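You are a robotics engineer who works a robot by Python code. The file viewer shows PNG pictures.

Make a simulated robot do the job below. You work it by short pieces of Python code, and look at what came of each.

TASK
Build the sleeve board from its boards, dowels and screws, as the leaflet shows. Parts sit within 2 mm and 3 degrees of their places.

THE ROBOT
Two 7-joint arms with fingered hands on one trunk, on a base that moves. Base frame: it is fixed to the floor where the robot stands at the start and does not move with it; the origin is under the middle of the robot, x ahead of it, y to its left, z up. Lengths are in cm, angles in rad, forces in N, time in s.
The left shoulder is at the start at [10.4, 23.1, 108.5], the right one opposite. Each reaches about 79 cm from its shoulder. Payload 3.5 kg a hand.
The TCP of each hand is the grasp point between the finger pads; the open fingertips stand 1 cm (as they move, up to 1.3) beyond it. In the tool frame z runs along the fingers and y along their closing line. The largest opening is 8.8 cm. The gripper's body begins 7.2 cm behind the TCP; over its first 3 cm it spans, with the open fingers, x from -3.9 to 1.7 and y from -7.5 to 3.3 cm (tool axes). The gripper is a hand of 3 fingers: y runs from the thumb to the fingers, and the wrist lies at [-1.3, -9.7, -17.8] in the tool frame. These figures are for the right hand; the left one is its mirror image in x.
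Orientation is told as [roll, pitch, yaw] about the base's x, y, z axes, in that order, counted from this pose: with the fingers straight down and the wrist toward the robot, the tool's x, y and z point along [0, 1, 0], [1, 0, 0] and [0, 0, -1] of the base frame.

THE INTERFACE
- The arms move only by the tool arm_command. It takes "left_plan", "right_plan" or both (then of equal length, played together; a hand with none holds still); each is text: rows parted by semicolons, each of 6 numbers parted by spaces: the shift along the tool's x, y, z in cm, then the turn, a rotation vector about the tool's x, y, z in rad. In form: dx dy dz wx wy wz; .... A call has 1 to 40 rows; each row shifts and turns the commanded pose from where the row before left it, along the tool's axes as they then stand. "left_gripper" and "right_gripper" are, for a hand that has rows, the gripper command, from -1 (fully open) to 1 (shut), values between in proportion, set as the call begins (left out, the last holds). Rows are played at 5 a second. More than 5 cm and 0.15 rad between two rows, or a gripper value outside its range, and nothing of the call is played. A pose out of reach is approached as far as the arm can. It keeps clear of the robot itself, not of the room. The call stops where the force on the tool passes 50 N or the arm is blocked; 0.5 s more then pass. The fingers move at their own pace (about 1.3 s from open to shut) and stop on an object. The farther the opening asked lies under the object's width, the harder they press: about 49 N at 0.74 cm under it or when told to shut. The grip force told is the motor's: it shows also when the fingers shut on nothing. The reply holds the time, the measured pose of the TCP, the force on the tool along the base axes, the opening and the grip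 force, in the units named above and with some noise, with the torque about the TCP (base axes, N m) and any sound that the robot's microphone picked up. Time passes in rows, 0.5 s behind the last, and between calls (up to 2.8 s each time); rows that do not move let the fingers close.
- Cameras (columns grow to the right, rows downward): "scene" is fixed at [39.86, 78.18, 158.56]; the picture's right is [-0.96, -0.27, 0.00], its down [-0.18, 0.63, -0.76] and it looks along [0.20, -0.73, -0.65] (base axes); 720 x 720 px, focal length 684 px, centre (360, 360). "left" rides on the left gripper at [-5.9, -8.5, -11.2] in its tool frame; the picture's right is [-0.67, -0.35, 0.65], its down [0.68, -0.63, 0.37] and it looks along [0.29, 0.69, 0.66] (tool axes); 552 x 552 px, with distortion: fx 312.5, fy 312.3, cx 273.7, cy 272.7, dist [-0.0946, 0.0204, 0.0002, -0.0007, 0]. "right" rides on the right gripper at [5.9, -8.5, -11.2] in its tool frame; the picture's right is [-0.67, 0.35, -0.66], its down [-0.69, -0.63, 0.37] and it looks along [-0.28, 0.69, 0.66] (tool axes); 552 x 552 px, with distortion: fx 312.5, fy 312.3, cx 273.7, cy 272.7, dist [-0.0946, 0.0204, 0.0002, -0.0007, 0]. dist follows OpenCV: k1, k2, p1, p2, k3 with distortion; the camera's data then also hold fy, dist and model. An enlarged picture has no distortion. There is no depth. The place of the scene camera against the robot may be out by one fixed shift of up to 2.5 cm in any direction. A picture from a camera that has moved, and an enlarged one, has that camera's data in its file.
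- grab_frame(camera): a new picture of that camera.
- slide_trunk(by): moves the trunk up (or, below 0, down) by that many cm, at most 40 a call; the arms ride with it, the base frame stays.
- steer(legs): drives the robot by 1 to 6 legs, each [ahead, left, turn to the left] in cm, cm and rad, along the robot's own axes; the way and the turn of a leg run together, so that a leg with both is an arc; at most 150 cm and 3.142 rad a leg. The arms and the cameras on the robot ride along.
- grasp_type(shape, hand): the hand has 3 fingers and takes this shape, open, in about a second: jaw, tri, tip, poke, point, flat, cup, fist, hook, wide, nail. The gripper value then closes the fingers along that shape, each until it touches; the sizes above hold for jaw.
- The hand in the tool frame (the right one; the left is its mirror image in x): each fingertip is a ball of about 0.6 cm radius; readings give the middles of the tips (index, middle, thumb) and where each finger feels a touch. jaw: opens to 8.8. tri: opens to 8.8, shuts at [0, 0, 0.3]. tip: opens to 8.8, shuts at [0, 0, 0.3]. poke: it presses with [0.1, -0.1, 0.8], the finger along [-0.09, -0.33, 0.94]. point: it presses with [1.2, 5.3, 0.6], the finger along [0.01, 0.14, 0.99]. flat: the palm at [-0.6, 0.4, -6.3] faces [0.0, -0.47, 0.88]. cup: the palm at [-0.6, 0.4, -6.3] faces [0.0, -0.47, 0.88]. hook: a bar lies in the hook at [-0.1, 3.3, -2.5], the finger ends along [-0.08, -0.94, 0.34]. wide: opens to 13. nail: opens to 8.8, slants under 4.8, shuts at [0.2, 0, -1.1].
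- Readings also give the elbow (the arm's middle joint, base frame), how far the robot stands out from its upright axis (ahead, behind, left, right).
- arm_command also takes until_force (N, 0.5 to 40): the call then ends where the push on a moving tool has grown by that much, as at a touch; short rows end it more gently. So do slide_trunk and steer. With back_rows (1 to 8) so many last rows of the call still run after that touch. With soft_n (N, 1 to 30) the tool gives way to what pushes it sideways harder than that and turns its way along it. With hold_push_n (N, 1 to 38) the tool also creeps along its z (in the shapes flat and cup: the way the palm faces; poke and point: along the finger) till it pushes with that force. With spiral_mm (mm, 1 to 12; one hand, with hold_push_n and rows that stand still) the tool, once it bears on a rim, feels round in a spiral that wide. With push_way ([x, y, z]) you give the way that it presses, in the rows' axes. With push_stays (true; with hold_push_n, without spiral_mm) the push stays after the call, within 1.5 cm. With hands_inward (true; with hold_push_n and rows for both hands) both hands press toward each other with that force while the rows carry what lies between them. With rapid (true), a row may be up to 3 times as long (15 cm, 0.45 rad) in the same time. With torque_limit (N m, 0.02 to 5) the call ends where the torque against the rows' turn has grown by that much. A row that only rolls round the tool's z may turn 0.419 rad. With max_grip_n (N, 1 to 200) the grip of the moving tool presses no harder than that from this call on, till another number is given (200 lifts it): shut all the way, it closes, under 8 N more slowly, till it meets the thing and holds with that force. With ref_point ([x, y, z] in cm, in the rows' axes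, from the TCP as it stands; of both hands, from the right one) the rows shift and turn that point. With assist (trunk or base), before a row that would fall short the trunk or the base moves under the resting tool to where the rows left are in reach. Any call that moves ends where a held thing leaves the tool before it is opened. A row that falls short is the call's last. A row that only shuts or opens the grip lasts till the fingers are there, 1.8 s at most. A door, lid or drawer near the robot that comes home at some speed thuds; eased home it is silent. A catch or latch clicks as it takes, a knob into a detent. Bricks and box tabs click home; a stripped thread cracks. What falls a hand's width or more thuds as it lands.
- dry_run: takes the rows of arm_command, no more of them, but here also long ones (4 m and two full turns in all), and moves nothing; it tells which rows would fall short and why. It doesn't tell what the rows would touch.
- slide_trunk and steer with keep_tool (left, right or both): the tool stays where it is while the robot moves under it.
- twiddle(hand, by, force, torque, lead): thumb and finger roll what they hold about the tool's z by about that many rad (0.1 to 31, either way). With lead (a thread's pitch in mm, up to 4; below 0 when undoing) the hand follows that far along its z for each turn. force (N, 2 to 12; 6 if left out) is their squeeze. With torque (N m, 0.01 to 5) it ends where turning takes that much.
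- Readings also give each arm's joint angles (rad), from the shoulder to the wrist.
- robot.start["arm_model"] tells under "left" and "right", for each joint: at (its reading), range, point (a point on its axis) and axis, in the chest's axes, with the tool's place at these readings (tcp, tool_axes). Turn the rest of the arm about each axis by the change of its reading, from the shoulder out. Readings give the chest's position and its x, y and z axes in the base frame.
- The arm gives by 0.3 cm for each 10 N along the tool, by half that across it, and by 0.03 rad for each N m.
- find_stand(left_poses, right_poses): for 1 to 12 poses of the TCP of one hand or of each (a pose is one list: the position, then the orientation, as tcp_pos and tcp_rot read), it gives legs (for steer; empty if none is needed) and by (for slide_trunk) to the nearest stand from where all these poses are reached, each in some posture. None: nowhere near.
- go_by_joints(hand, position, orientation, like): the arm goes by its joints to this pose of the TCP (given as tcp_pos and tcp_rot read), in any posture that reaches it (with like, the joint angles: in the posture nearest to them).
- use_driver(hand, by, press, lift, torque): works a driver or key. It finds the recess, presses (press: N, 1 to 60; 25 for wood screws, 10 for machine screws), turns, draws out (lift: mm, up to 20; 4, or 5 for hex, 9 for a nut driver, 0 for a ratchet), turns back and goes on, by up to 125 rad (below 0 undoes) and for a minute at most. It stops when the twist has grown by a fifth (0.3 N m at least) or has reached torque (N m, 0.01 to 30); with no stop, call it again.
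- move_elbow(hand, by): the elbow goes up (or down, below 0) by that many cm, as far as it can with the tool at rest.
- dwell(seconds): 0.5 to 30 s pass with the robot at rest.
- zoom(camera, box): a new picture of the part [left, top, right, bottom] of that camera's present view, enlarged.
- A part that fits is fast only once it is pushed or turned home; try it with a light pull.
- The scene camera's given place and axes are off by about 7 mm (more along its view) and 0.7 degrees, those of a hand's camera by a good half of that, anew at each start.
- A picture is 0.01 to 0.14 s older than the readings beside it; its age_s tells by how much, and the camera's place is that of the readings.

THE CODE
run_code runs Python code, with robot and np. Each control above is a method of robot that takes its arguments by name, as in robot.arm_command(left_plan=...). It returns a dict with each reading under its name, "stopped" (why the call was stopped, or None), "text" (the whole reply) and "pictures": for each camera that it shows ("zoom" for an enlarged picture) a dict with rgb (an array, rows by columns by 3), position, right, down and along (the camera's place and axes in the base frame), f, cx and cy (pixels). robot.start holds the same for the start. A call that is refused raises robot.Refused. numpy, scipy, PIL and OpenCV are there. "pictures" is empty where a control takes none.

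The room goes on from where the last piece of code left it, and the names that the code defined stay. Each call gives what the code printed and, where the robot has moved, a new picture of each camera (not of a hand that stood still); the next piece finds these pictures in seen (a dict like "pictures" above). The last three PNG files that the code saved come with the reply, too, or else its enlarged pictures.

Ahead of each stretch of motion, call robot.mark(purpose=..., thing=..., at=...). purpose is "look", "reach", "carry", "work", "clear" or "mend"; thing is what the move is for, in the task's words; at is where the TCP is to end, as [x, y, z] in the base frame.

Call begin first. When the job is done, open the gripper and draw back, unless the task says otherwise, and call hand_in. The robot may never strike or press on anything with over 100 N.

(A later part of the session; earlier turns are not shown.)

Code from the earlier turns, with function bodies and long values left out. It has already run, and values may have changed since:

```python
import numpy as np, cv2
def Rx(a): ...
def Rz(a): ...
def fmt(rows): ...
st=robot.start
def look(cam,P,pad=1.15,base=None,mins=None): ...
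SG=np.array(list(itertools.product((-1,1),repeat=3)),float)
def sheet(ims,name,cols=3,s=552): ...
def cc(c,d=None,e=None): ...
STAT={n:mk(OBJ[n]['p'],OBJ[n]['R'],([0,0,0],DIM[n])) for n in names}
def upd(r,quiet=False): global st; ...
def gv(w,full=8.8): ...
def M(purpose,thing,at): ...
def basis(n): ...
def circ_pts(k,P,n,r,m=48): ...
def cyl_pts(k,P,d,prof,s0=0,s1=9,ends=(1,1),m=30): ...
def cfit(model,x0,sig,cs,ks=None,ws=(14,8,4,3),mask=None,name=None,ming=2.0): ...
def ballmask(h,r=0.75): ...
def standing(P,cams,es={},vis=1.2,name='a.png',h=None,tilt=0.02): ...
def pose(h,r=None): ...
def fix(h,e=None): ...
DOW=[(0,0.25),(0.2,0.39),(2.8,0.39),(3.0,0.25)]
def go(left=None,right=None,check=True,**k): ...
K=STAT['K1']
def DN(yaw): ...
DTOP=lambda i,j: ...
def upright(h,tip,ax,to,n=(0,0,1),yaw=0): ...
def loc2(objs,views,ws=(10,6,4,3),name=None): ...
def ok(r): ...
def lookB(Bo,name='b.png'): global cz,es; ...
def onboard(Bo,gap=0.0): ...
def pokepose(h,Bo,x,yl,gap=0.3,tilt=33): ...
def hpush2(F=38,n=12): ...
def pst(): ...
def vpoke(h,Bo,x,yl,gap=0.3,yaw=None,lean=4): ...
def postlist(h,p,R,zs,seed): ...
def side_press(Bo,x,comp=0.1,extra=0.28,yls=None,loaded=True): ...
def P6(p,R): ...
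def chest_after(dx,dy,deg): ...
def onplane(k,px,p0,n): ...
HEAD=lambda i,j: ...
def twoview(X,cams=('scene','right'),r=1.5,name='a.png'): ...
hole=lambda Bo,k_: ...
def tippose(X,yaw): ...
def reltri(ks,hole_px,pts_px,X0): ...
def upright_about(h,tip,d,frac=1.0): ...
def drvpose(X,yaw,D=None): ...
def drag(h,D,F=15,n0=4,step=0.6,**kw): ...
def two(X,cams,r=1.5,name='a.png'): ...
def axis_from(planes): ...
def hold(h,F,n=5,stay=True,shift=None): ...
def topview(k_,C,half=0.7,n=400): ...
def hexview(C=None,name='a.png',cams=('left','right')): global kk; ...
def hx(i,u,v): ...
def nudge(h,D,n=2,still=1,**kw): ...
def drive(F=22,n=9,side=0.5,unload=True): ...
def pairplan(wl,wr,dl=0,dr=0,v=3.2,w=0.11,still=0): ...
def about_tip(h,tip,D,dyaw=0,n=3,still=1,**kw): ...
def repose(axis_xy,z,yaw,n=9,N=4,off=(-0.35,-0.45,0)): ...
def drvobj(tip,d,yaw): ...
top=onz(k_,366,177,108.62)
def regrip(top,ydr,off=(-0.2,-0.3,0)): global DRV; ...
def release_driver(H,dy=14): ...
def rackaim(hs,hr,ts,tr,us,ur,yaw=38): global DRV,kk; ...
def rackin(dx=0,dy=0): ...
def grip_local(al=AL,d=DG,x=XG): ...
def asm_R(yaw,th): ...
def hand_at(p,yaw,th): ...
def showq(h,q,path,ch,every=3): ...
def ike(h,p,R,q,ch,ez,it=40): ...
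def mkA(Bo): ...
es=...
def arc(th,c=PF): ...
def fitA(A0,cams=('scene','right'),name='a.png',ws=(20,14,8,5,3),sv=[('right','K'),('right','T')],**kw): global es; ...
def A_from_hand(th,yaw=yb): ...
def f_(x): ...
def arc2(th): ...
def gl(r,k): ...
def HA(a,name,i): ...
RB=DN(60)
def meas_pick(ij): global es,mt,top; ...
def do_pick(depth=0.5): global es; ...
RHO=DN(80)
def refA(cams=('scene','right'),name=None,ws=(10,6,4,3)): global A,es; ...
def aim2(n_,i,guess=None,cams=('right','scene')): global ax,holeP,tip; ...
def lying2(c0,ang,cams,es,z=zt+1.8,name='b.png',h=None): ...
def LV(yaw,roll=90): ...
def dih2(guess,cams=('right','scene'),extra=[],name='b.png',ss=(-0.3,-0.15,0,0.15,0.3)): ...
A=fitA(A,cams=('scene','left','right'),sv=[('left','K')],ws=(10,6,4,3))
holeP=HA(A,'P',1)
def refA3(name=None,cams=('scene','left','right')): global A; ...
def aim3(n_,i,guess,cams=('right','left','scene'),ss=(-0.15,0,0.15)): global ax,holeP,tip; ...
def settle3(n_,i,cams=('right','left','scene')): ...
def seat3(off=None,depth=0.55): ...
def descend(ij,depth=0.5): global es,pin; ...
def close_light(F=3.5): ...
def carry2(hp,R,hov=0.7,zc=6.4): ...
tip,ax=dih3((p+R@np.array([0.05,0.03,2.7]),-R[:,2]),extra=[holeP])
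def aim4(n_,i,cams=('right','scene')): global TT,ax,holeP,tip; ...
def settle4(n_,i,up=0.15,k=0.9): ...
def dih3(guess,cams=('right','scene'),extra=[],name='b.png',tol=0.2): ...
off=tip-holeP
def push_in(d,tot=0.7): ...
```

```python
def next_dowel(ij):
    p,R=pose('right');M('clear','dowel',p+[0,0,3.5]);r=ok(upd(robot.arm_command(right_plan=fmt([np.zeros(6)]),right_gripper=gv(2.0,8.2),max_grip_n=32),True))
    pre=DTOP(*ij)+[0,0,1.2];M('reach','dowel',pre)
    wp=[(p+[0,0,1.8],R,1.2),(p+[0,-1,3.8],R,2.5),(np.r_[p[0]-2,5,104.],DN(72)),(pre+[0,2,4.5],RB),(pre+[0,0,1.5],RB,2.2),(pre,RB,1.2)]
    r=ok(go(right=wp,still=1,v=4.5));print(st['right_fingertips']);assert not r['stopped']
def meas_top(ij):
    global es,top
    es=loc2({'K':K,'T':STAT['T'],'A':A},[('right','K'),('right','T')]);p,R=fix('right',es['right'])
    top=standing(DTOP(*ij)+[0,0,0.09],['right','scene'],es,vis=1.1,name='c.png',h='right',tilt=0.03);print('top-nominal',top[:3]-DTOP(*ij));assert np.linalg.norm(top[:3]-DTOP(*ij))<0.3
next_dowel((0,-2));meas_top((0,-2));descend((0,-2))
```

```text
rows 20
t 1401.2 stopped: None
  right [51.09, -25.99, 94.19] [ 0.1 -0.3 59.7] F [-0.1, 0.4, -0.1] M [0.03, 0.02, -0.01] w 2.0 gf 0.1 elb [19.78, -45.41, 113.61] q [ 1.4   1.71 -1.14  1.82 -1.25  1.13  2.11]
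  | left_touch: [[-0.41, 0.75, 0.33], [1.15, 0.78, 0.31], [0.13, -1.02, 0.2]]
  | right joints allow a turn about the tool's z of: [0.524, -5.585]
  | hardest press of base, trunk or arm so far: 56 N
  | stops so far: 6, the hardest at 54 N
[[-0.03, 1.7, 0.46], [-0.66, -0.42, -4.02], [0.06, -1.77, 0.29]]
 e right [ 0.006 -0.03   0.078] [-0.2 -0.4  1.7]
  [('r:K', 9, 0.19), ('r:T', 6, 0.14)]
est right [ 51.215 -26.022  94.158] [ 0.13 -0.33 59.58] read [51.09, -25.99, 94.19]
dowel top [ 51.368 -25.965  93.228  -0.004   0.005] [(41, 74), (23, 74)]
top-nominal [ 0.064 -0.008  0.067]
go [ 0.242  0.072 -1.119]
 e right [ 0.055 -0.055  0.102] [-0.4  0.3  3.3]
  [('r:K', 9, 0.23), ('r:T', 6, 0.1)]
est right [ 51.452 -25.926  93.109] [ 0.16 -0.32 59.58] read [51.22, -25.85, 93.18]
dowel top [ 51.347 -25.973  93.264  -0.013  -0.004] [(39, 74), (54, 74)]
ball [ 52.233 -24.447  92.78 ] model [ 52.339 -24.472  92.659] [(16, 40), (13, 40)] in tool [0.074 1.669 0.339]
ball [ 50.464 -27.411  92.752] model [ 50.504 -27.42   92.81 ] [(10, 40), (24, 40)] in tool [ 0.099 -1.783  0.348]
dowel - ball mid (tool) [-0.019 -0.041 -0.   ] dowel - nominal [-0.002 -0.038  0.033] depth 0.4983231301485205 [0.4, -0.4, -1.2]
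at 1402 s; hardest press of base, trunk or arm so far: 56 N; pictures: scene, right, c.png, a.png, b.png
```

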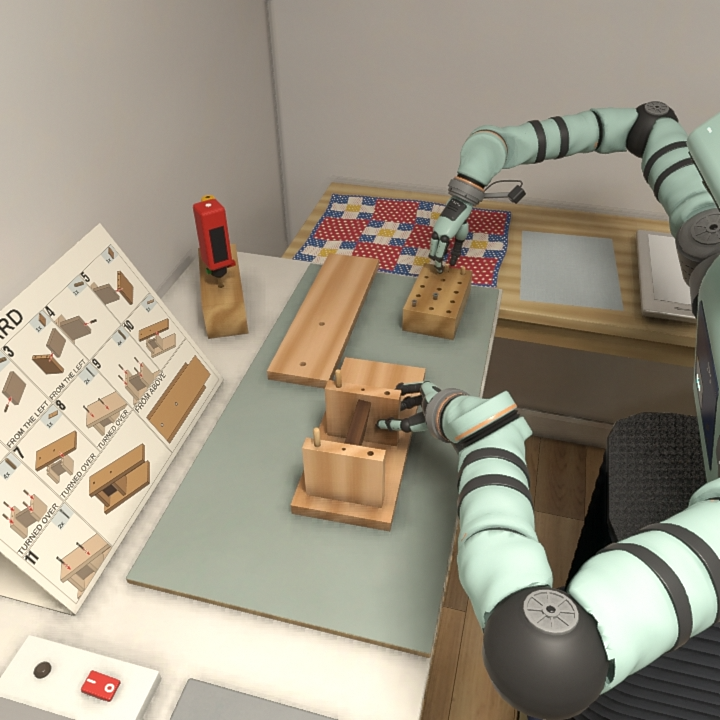

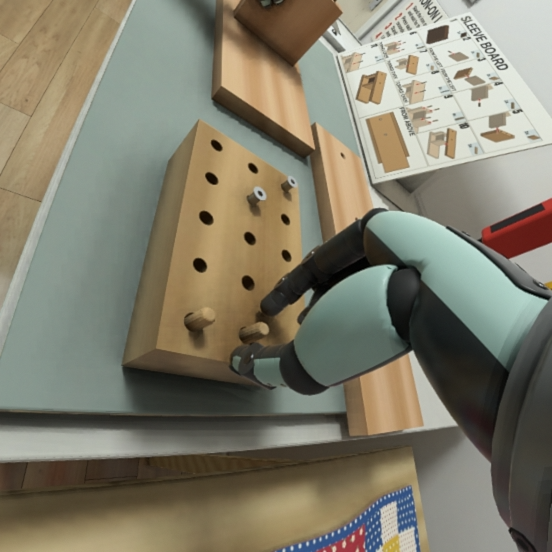

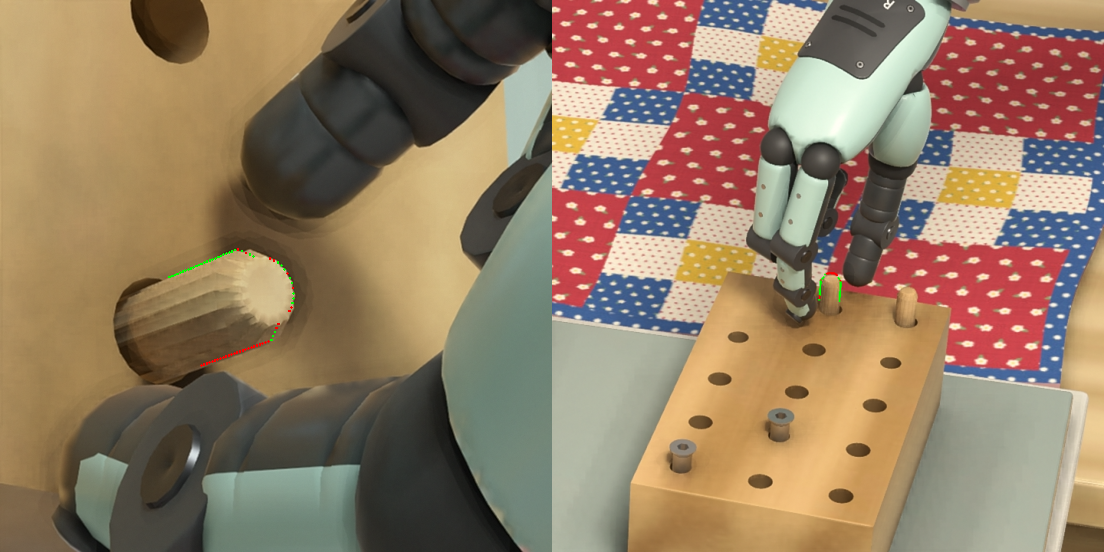

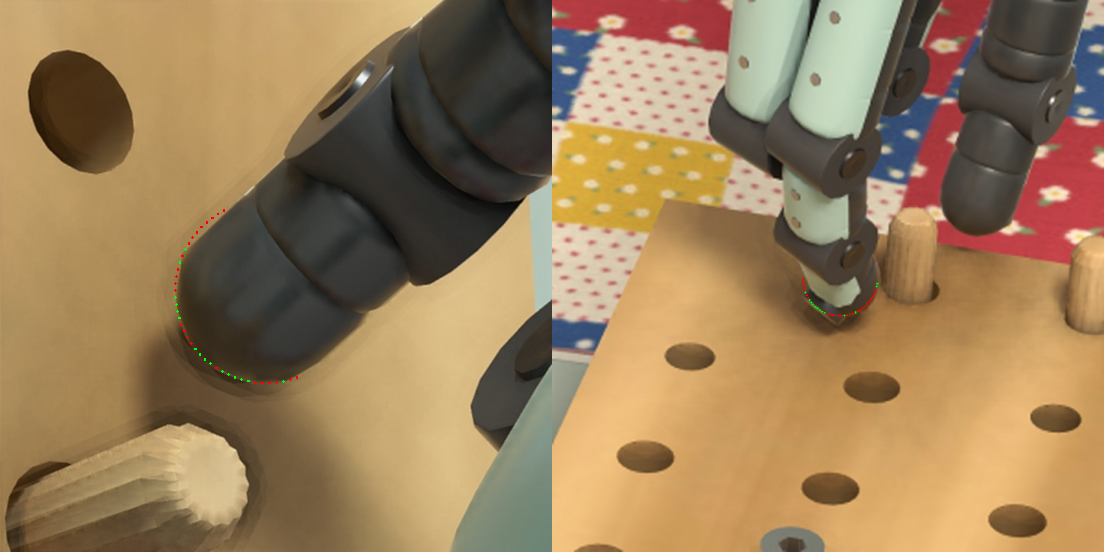

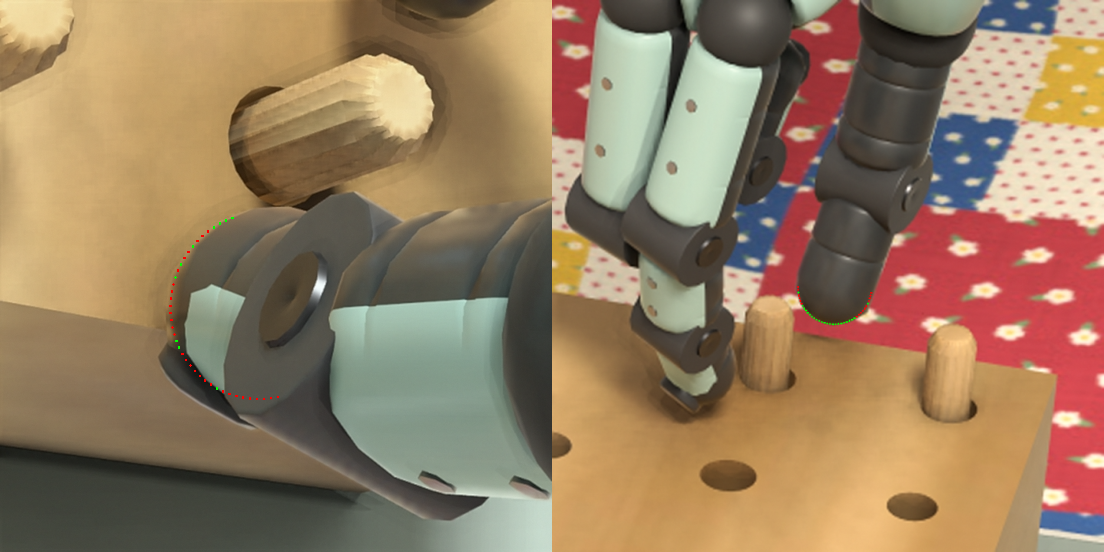

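```python
close_light();carry2(HA(A,'Q',-1),RHO,hov=0.75)
TT=[np.array([0.03,-0.08,2.85]),np.array([0,0.03,-1.])];aim4('Q',-1)
```

```text
[[0.07, 0.81, 0.29], [-0.74, -0.31, -4.38], [-0.02, -0.85, 0.17]] [[0.09, 0.39, 0.26], None, [0.01, -0.41, 0.32]] 0.44 3.4
rows 23
t 1409.7 stopped: None
  right [52.42, 25.4, 101.42] [-0.1 -0.1 80.5] F [-0.3, -0.6, 0.2] M [-0.01, 0.0, 0.03] w 0.25 gf 3.0 elb [39.6, -10.35, 115.19] q [ 2.04  0.31 -1.25  1.09 -1.62  1.24  2.61]
  | left_touch: [[-0.42, 0.76, 0.22], [1.08, 0.78, 0.3], [0.05, -0.97, 0.16]]
  | right_touch: [[0.0, 0.51, 0.28], -, [-0.06, -0.32, 0.33]]
  | right joints allow a turn about the tool's z of: [0.175, -0.524]
  | hardest press of base, trunk or arm so far: 56 N
  | stops so far: 6, the hardest at 54 N
A [56.137 13.38  88.082] d [ 0.001 -0.051 -0.006] drot [-0.01 -0.    0.16] sd [0.01  0.024 0.024] [0.04 0.06 0.04]
 e left [ 0.046  0.012 -0.089] [-1.2 -1.2 -0.6]
 e right [0.009 0.087 0.026] [-1.7  0.8  0. ]
  [('s:A', 23, 0.21), ('l:A', 8, 0.19), ('r:A', 16, 0.17), ('l:K', 9, 0.35)]
yaw 2.7 roll 180.0 pitch -0.1 lowest -0.01
est right [ 52.506  25.324 101.424] [-0.02 -0.11 80.43] read [52.42, 25.4, 101.42]
[(np.int64(89), array([52.45, 25.21, 98.63])), (np.int64(88), array([52.46, 25.23, 98.51])), (np.int64(79), array([52.47, 25.25, 98.47]))]
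dowel tip [52.446 25.214 98.634] axis [0.013 0.065 0.998] [(57, 108), (32, 108)] in tool [ 0.042 -0.124  2.79 ] [-0.002  0.068 -0.998]
hole [52.301 25.319 97.954  0.404] [(37, 48), (30, 48)]
off [ 0.155 -0.109  0.673]
at 1410 s; hardest press of base, trunk or arm so far: 56 N; pictures: scene, right, b.png
```

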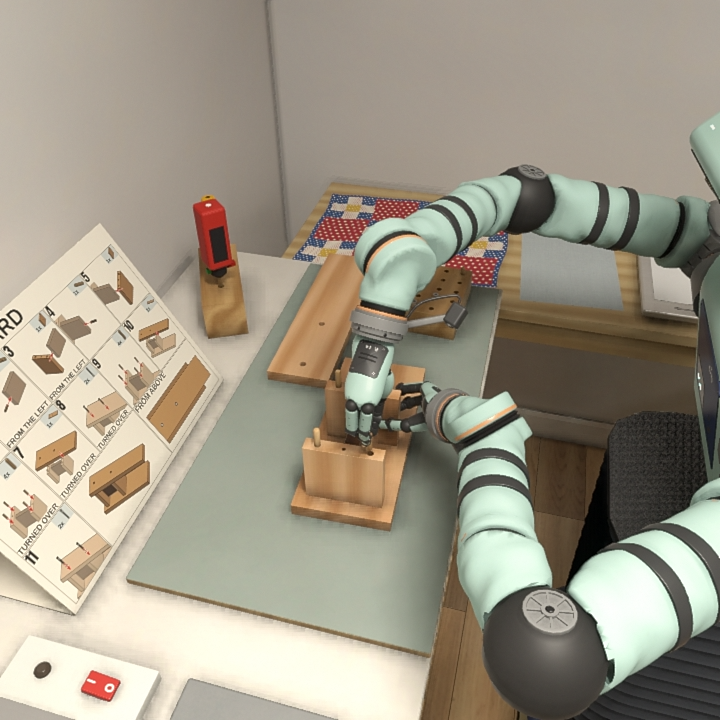

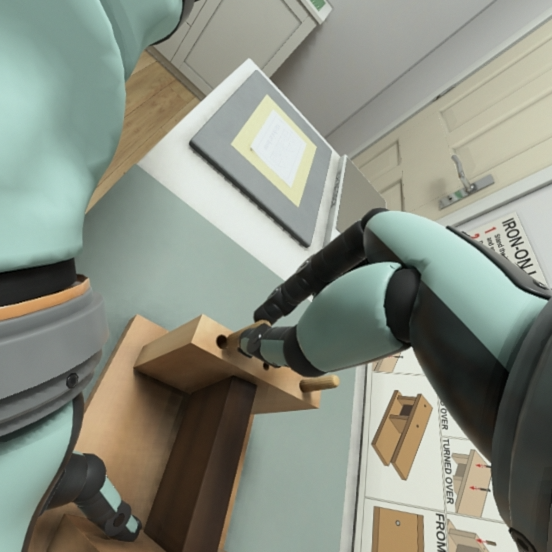

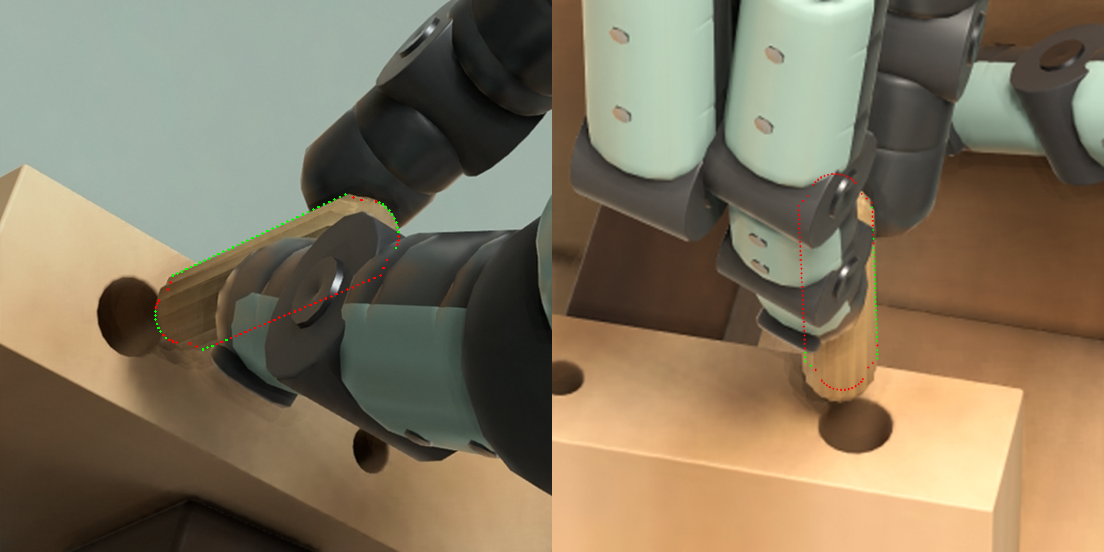

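```python
def rel_aim(n_,i,cams=('right','scene'),tol=0.22,name='b.png'):
    global tip,holeP
    h0=HA(A,n_,i);d=ax;u,v,_=basis(d);bm=ballmask('right',0.62);J=[];b=[];ims=[]
    for c_ in cams:
        c=look(c_,[tip+d*a+s*0.8 for s in SG for a in (0,3)]+[h0+s*0.5 for s in SG],mins=50);k=cc(c,None,es.get(c_));res=[]
        md=lambda k,x:cyl_pts(k,x[:3],d+x[3]*u+x[4]*v,DOW,0.05,2.95,(1,1),m=16)
        for s in np.arange(-0.2,0.21,0.05):
            x,info,im=cfit(md,np.r_[tip+s*d,0,0],[.1,.1,.1,.03,.03],[c],[k],ws=(8,5,3),mask=lambda i,k,X:bm(k,X));res.append((info[0][0]-100*(abs((x[:3]-tip)@d)>tol),x,im))
        res.sort(key=lambda r:-r[0]);t=res[0][1][:3];ims+=res[0][2]
        xh,ih,im=cfit(lambda k,x:circ_pts(k,x[:3],[0,0,1],x[3]),np.r_[h0,0.405],(.1,.1,.01,.01),[c],[k],ws=(8,5,3),name=None);ims+=im
        ry=h0-k['position'];ry/=np.linalg.norm(ry);e1,e2,_=basis(ry);J+=[e1,e2];b+=[e1@(t-xh[:3]),e2@(t-xh[:3])];print(c_,res[0][0],t,xh,ih)
    o,rs,_,_=np.linalg.lstsq(np.array(J),np.array(b),rcond=None);sheet(ims,name,4,s=460);holeP=h0;tip=h0+o;print('rel off',o,'resid',np.sqrt(rs));return o
rel_aim('Q',-1)
```

```text
right 35 [52.396 25.166 98.721] [52.298 25.315 97.966  0.406] [(40, 48)]
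scene 24 [52.447 25.29  98.517] [52.263 25.348 97.966  0.403] [(40, 48)]
rel off [ 0.186 -0.051  0.561] resid [0.005]
at 1410 s; hardest press of base, trunk or arm so far: 56 N; pictures: b.png
```

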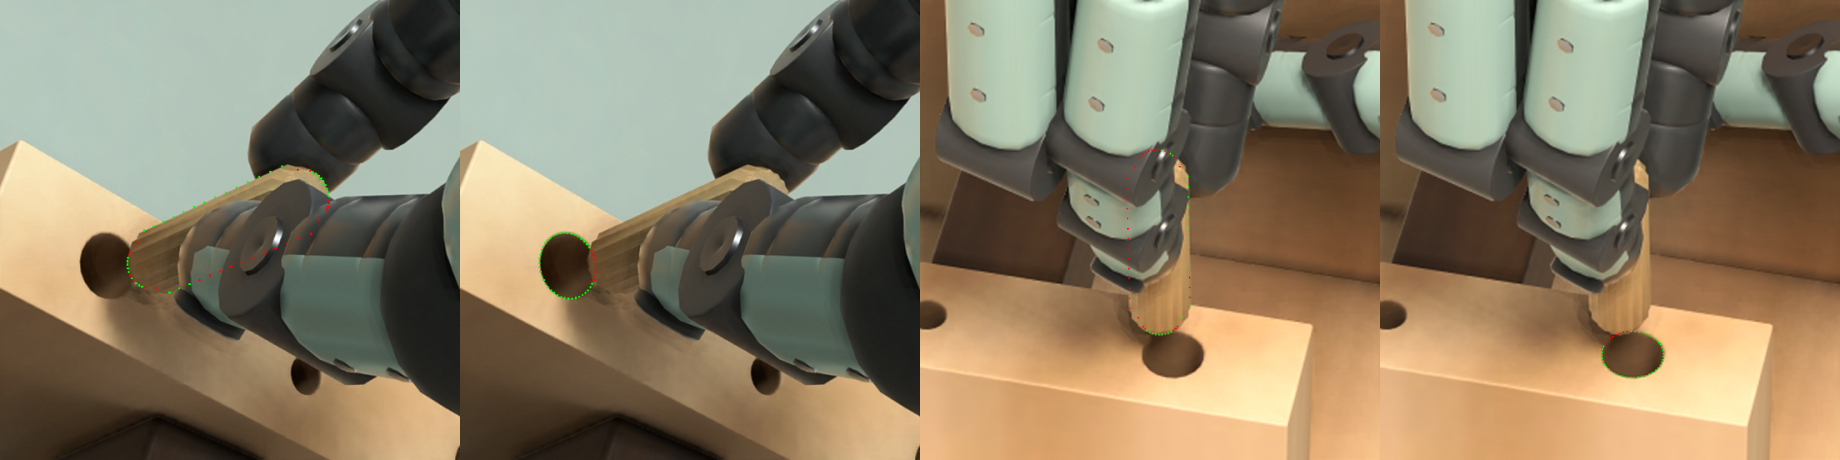

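```python
def settle5(n_,i,up=0.2,k=0.85):
    global tip,ax,TT
    p,R=pose('right');TT=[R.T@(tip-p),R.T@ax]
    to=holeP+[0,0,up];to[:2]=tip[:2]+k*(to[:2]-tip[:2]);p1,R1=upright('right',tip,ax,to);M('carry','dowel',p1)
    r=ok(go(right=[(p1,R1,0.3)],w=0.04,still=0,smooth=0,quiet=True));assert not r['stopped']
    refA3();p,R=fix('right',es['right']);tip,ax=p+R@TT[0],R@TT[1];print('predicted',tip-HA(A,n_,i),ax);return rel_aim(n_,i,tol=0.15)
o=settle5('Q',-1)
```

```text
A [56.136 13.394 88.076] d [-0.001  0.015 -0.007] drot [ 0.02 -0.02 -0.01] sd [0.01  0.024 0.024] [0.04 0.06 0.04]
 e left [-0.019 -0.043  0.004] [-2.1 -0.5  0.6]
 e right [0.059 0.101 0.039] [-1.2  0.4  0.7]
  [('s:A', 24, 0.19), ('l:A', 8, 0.16), ('r:A', 14, 0.15), ('l:K', 9, 0.31)]
yaw 2.7 roll -180.0 pitch -0.1 lowest -0.02
est right [ 52.252  25.19  101.04 ] [-0.04 -3.55 80.4 ] read [52.09, 25.23, 101.16]
predicted [-0.035 -0.026  0.184] [0.002 0.005 1.   ]
right 35 [52.234 25.254 98.219] [52.288 25.329 97.962  0.406] [(31, 48)]
scene 22 [52.231 25.372 98.23 ] [52.265 25.35  97.962  0.409] [(31, 48)]
rel off [-0.02  -0.039  0.197] resid [0.002]
at 1411 s; hardest press of base, trunk or arm so far: 56 N; pictures: scene, right, b.png
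```

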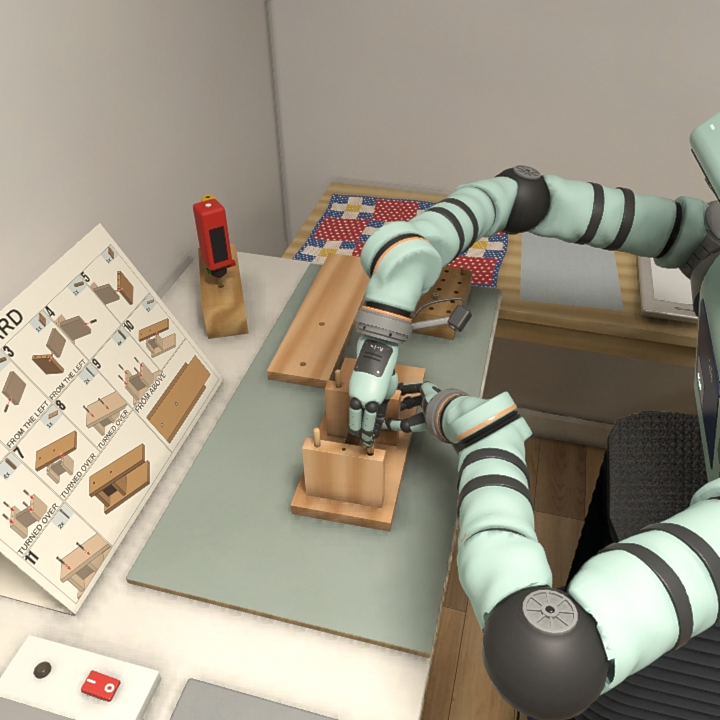

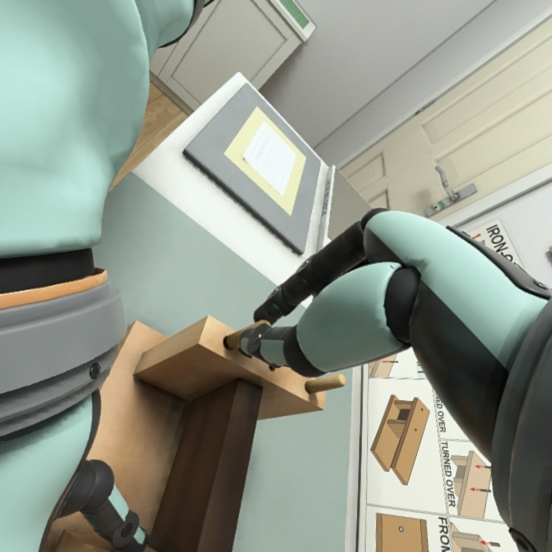

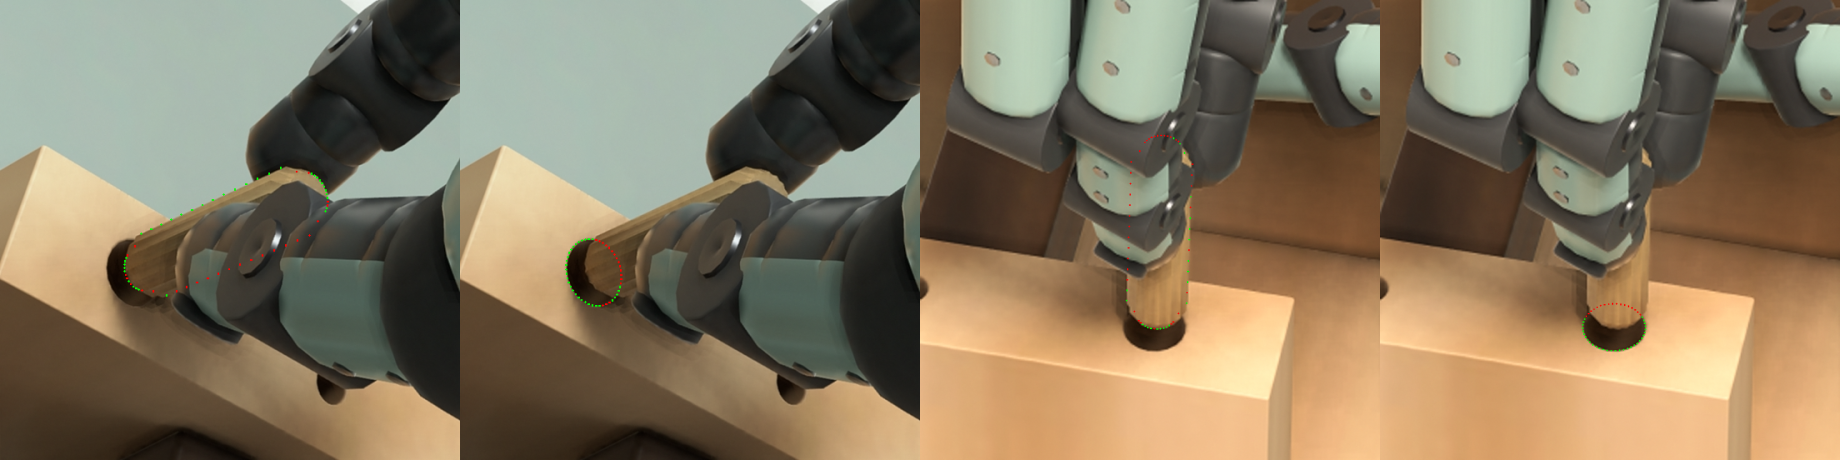

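```python
M('work','dowel',pose('right')[0]-[0,0,0.55]);push_in(-0.7*o[:2],0.82)
two(holeP+[0,0,1.2],['scene','right'],1.8,name='b.png');
```

```text
went 1.02 [-0.9, 2.6, 0.4] stopped in row 7 (right hand): the force on the tool changed by as much as was asked; the commanded pose now lies on the row's line, as far along as the tool got [[-0.11, 0.48, 0.44], None, [-0.08, -0.26, 0.29]]
at 1413 s; hardest press of base, trunk or arm so far: 56 N; pictures: scene, right, b.png
```

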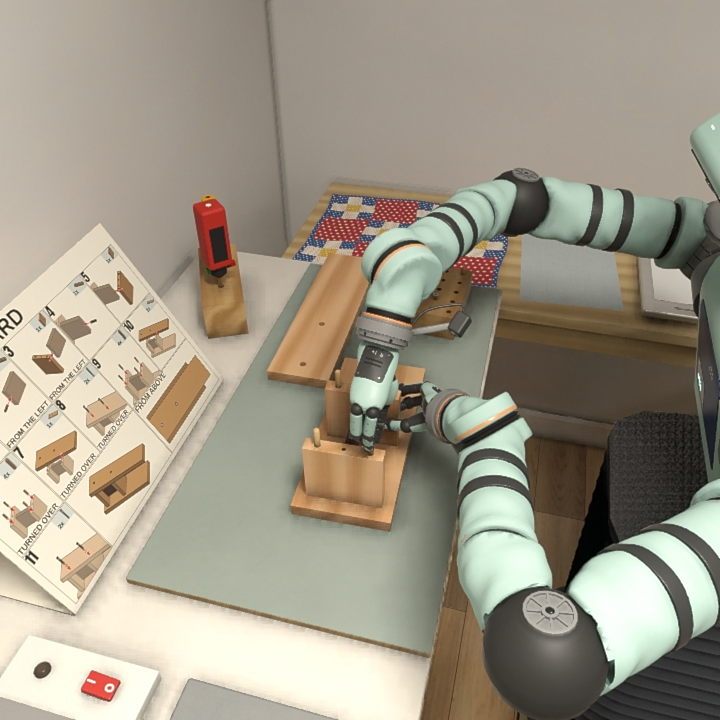

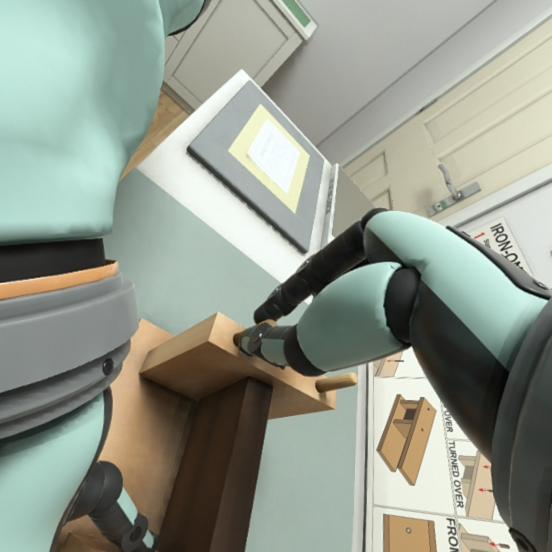

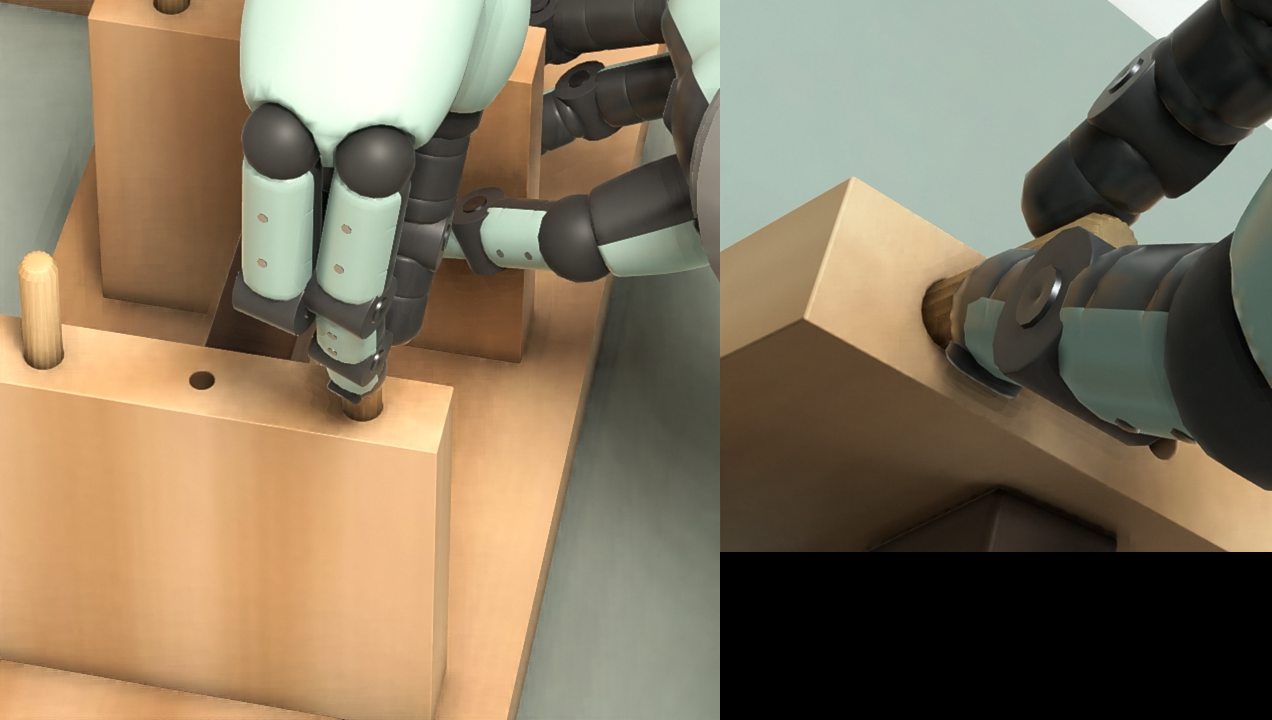

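```python
next_dowel((-1,-2));meas_top((-1,-2));descend((-1,-2))
```

```text
rows 20
t 1419.2 stopped: None
  right [48.26, -25.66, 94.36] [ 0.1  0.1 60. ] F [-0.1, -0.7, 0.0] M [0.02, -0.03, 0.0] w 2.06 gf 0.0 elb [17.6, -45.45, 115.13] q [ 1.35  1.79 -1.11  1.94 -1.23  1.08  2.14]
  | left_touch: [[-0.42, 0.87, 0.28], [0.97, 0.82, 0.36], [0.15, -1.01, 0.25]]
  | right joints allow a turn about the tool's z of: [0.349, -5.585]
  | hardest press of base, trunk or arm so far: 56 N
  | stops so far: 6, the hardest at 54 N
[[-0.06, 1.74, 0.26], [-0.71, -0.42, -4.03], [0.03, -1.69, 0.33]]
 e right [ 0.126 -0.065 -0.05 ] [-2.3  1.9  1.5]
  [('r:K', 6, 0.21), ('r:T', 6, 0.06)]
est right [ 48.306 -25.662  94.339] [ 0.15  0.04 59.88] read [48.26, -25.66, 94.36]
dowel top [ 48.345 -25.865  93.26    0.01    0.009] [(36, 74), (29, 74)]
top-nominal [ 0.037 -0.058  0.099]
go [ 0.133 -0.184 -1.269]
 e right [ 0.043 -0.133 -0.032] [-0.7  0.7  1.3]
  [('r:K', 6, 0.18), ('r:T', 6, 0.07)]
est right [ 48.453 -25.844  93.041] [ 0.13  0.04 59.92] read [48.24, -25.86, 92.99]
dowel top [ 48.331 -25.872  93.265   0.013   0.001] [(46, 74), (53, 74)]
ball [ 49.131 -24.454  92.872] model [ 49.376 -24.368  92.78 ] [(17, 40), (12, 40)] in tool [0.109 1.542 0.168]
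ball [ 47.455 -27.307  92.732] model [ 47.579 -27.291  92.712] [(15, 40), (29, 40)] in tool [ 0.129 -1.766  0.311]
dowel - ball mid (tool) [-0.031  0.028 -0.   ] dowel - nominal [ 0.019 -0.024 -0.071] depth 0.4625758211135036 [0.4, -0.2, -0.3]
at 1420 s; hardest press of base, trunk or arm so far: 56 N; pictures: scene, right, c.png, a.png, b.png
```

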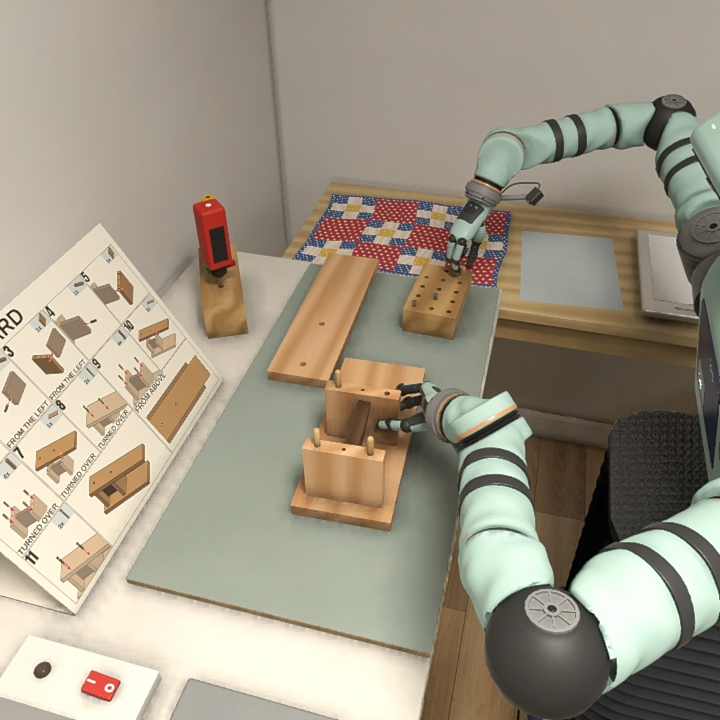

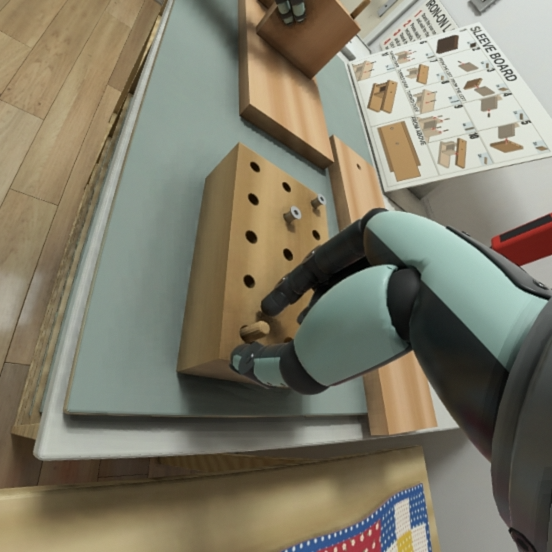

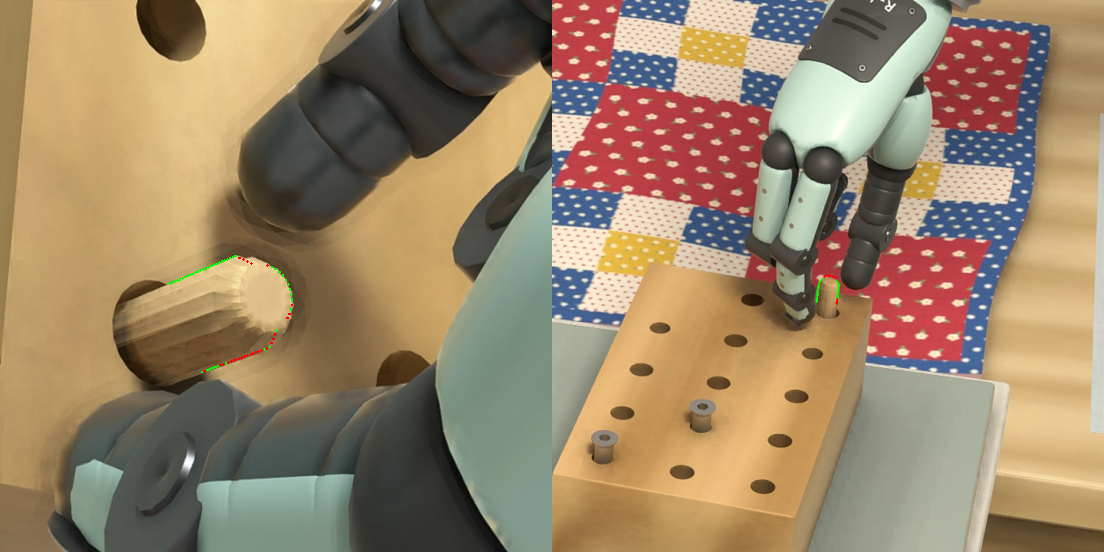

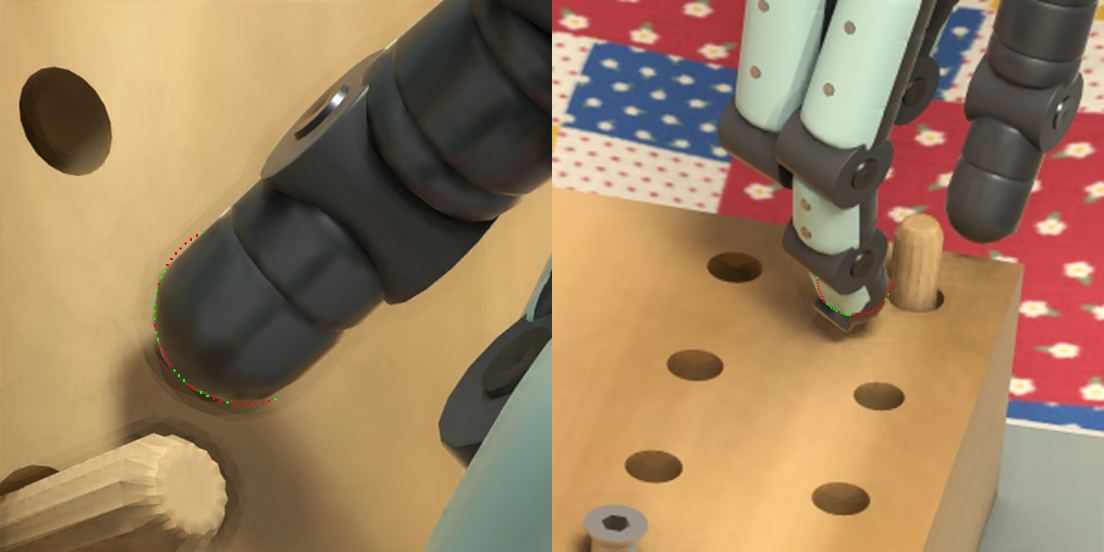

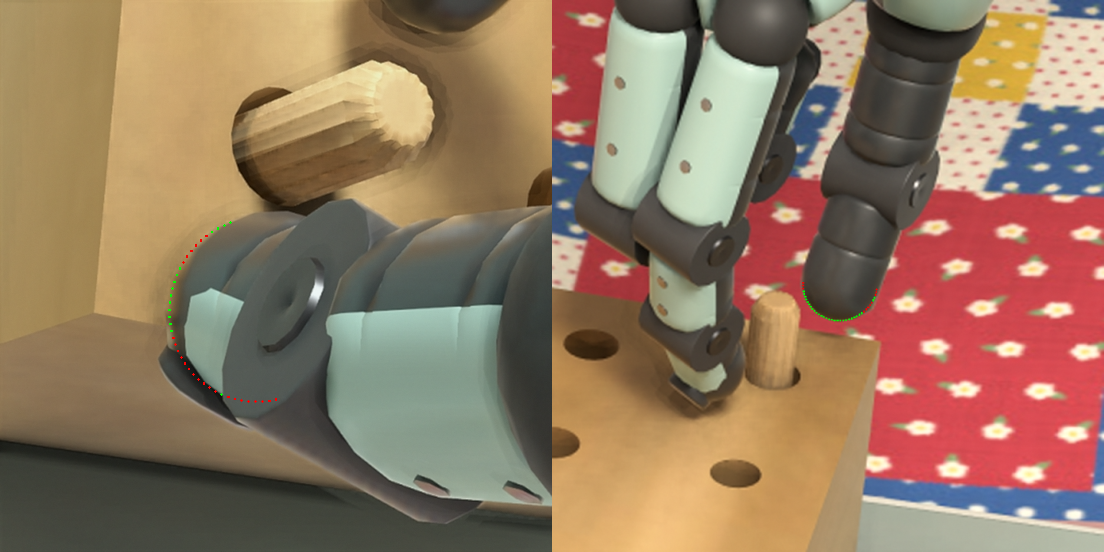

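```python
close_light();carry2(HA(A,'P',-1),RHO@Rx(0),hov=0.75,zc=5.6)
TT=[np.array([0.04,-0.1,2.88]),np.array([0,0.05,-1.])];aim4('P',-1);o=rel_aim('P',-1,name='c.png')
```

```text
[[0.03, 0.88, 0.37], [-0.78, -0.11, -4.49], [-0.03, -0.82, 0.35]] [[0.06, 0.47, 0.29], None, [-0.02, -0.31, 0.33]] 0.38 3.3
rows 20
t 1427.0 stopped: None
  right [53.14, 14.52, 101.76] [-0.2 -0.2 79.8] F [0.7, 0.4, 0.1] M [0.03, 0.01, 0.02] w 0.53 gf 3.4 elb [40.2, -21.27, 115.23] q [ 1.94  0.65 -1.21  1.44 -1.62  1.26  2.61]
  | left_touch: [[-0.37, 0.79, 0.34], [0.86, 0.84, 0.32], [-0.03, -1.03, 0.19]]
  | right_touch: [[0.1, 0.54, 0.34], -, [0.0, -0.22, 0.26]]
  | right joints allow a turn about the tool's z of: [0.175, -1.047]
  | hardest press of base, trunk or arm so far: 56 N
  | stops so far: 6, the hardest at 54 N
A [56.143 13.395 88.066] d [ 0.007  0.001 -0.009] drot [-0.01 -0.01 -0.  ] sd [0.01  0.025 0.024] [0.04 0.06 0.04]
 e left [ 0.017 -0.023 -0.019] [-2.8  0.   0.9]
 e right [0.039 0.03  0.139] [-0.6  0.1  0.2]
  [('s:A', 25, 0.17), ('l:A', 8, 0.14), ('r:A', 16, 0.13), ('l:K', 9, 0.37)]
yaw 2.6 roll -180.0 pitch -0.1 lowest -0.03
est right [ 53.193  14.511 101.761] [-0.21 -0.1  79.83] read [53.14, 14.52, 101.76]
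[(np.int64(98), array([53.13, 14.44, 98.79])), (np.int64(93), array([53.14, 14.45, 98.88])), (np.int64(92), array([53.12, 14.42, 98.97]))]
dowel tip [53.134 14.44  98.794] axis [-0.     0.07   0.998] [(50, 108), (48, 108)] in tool [ 0.057 -0.086  2.966] [ 0.009  0.071 -0.997]
hole [52.812 14.538 97.936  0.406] [(48, 48), (24, 48)]
off [ 0.337 -0.106  0.844]
right 39 [53.083 14.398 99.013] [52.798 14.527 97.964  0.405] [(48, 48)]
scene 30 [53.128 14.449 98.797] [52.76  14.587 97.963  0.402] [(48, 48)]
rel off [ 0.35  -0.06   0.909] resid [0.001]
at 1427 s; hardest press of base, trunk or arm so far: 56 N; pictures: scene, right, b.png, c.png
```

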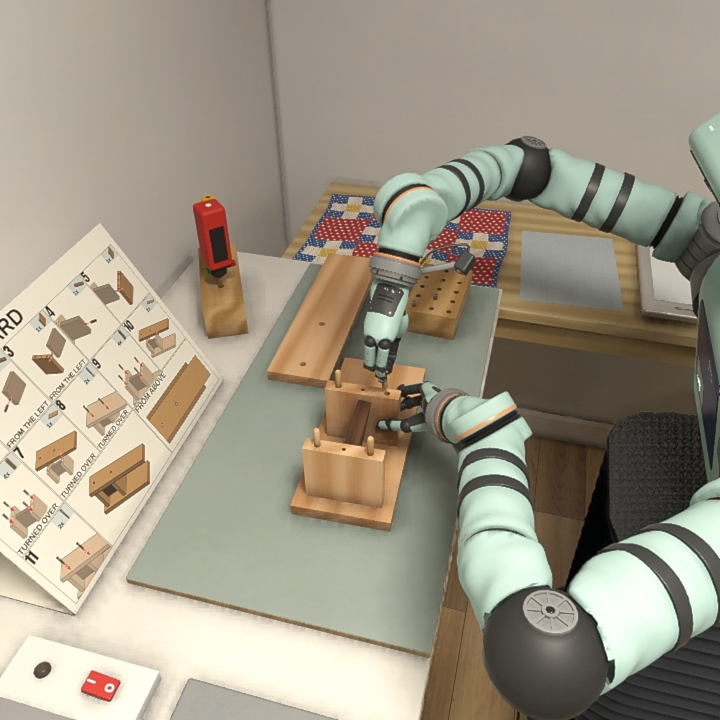

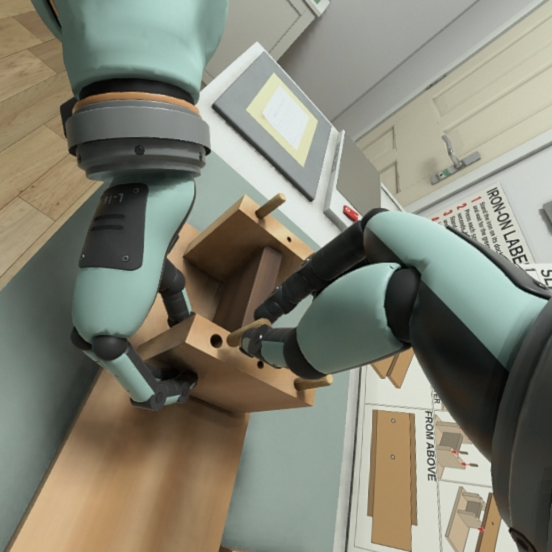

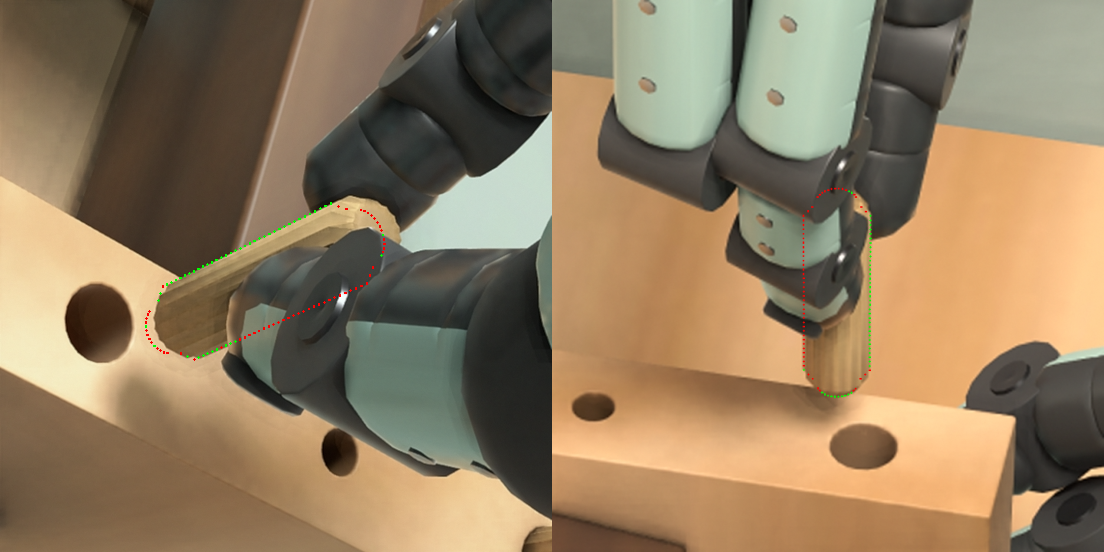

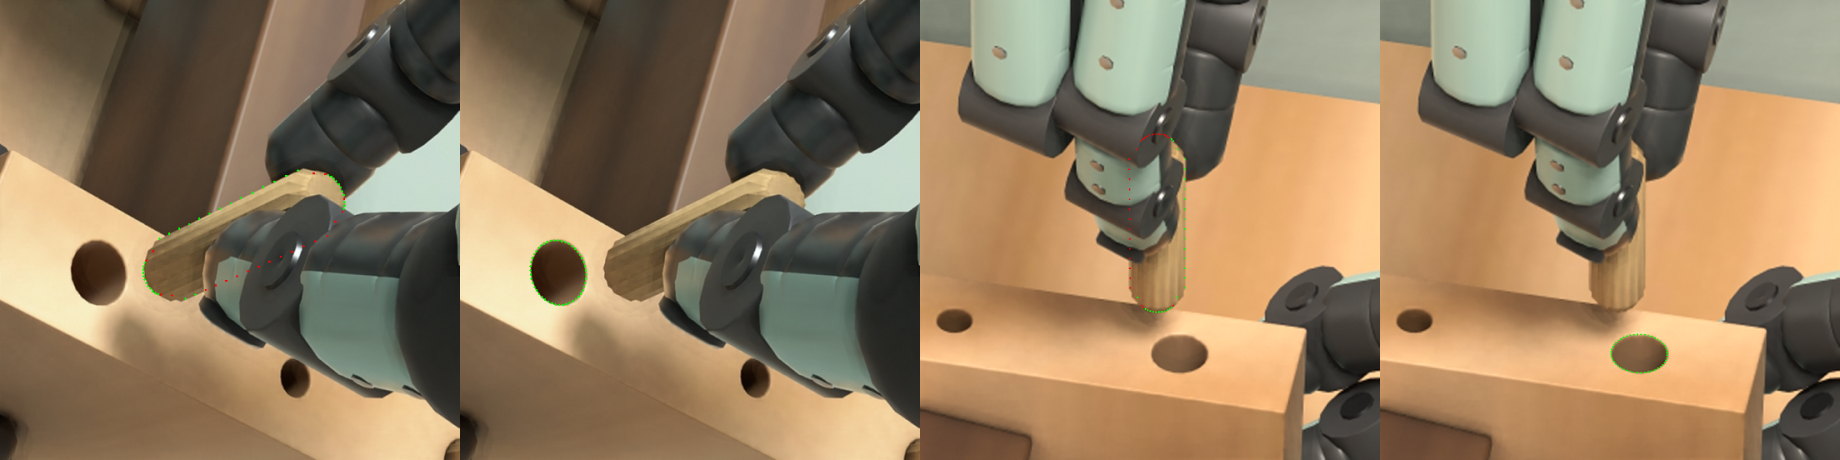

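```python
o=settle5('P',-1,up=0.25,k=0.75)
if np.linalg.norm(o[:2])<0.09 and o[2]>0.05:
    M('work','dowel',pose('right')[0]-[0,0,0.55]);push_in(-0.7*o[:2],o[2]+0.6)
    two(holeP+[0,0,1.2],['scene','right'],1.8,name='c.png')
```

```text
A [56.144 13.384 88.055] d [ 0.001 -0.011 -0.011] drot [-0.01  0.01 -0.01] sd [0.01  0.025 0.024] [0.04 0.06 0.04]
 e left [ 0.022 -0.034 -0.01 ] [-3.   0.   0.8]
 e right [0.102 0.007 0.021] [-0.6  0.6 -0.2]
  [('s:A', 25, 0.21), ('l:A', 8, 0.16), ('r:A', 17, 0.22), ('l:K', 9, 0.43)]
yaw 2.6 roll -180.0 pitch -0.1 lowest -0.04
est right [ 52.917  14.314 101.017] [ 0.45 -4.22 79.77] read [52.85, 14.37, 100.97]
predicted [ 0.076 -0.038  0.183] [-0.002 -0.002  1.   ]
right 37 [52.81  14.387 98.279] [52.819 14.529 97.953  0.42 ] [(33, 48)]
scene 27 [52.816 14.594 98.258] [52.764 14.575 97.953  0.404] [(35, 48)]
rel off [ 0.063 -0.072  0.212] resid [0.015]
at 1428 s; hardest press of base, trunk or arm so far: 56 N; pictures: scene, right, b.png
```

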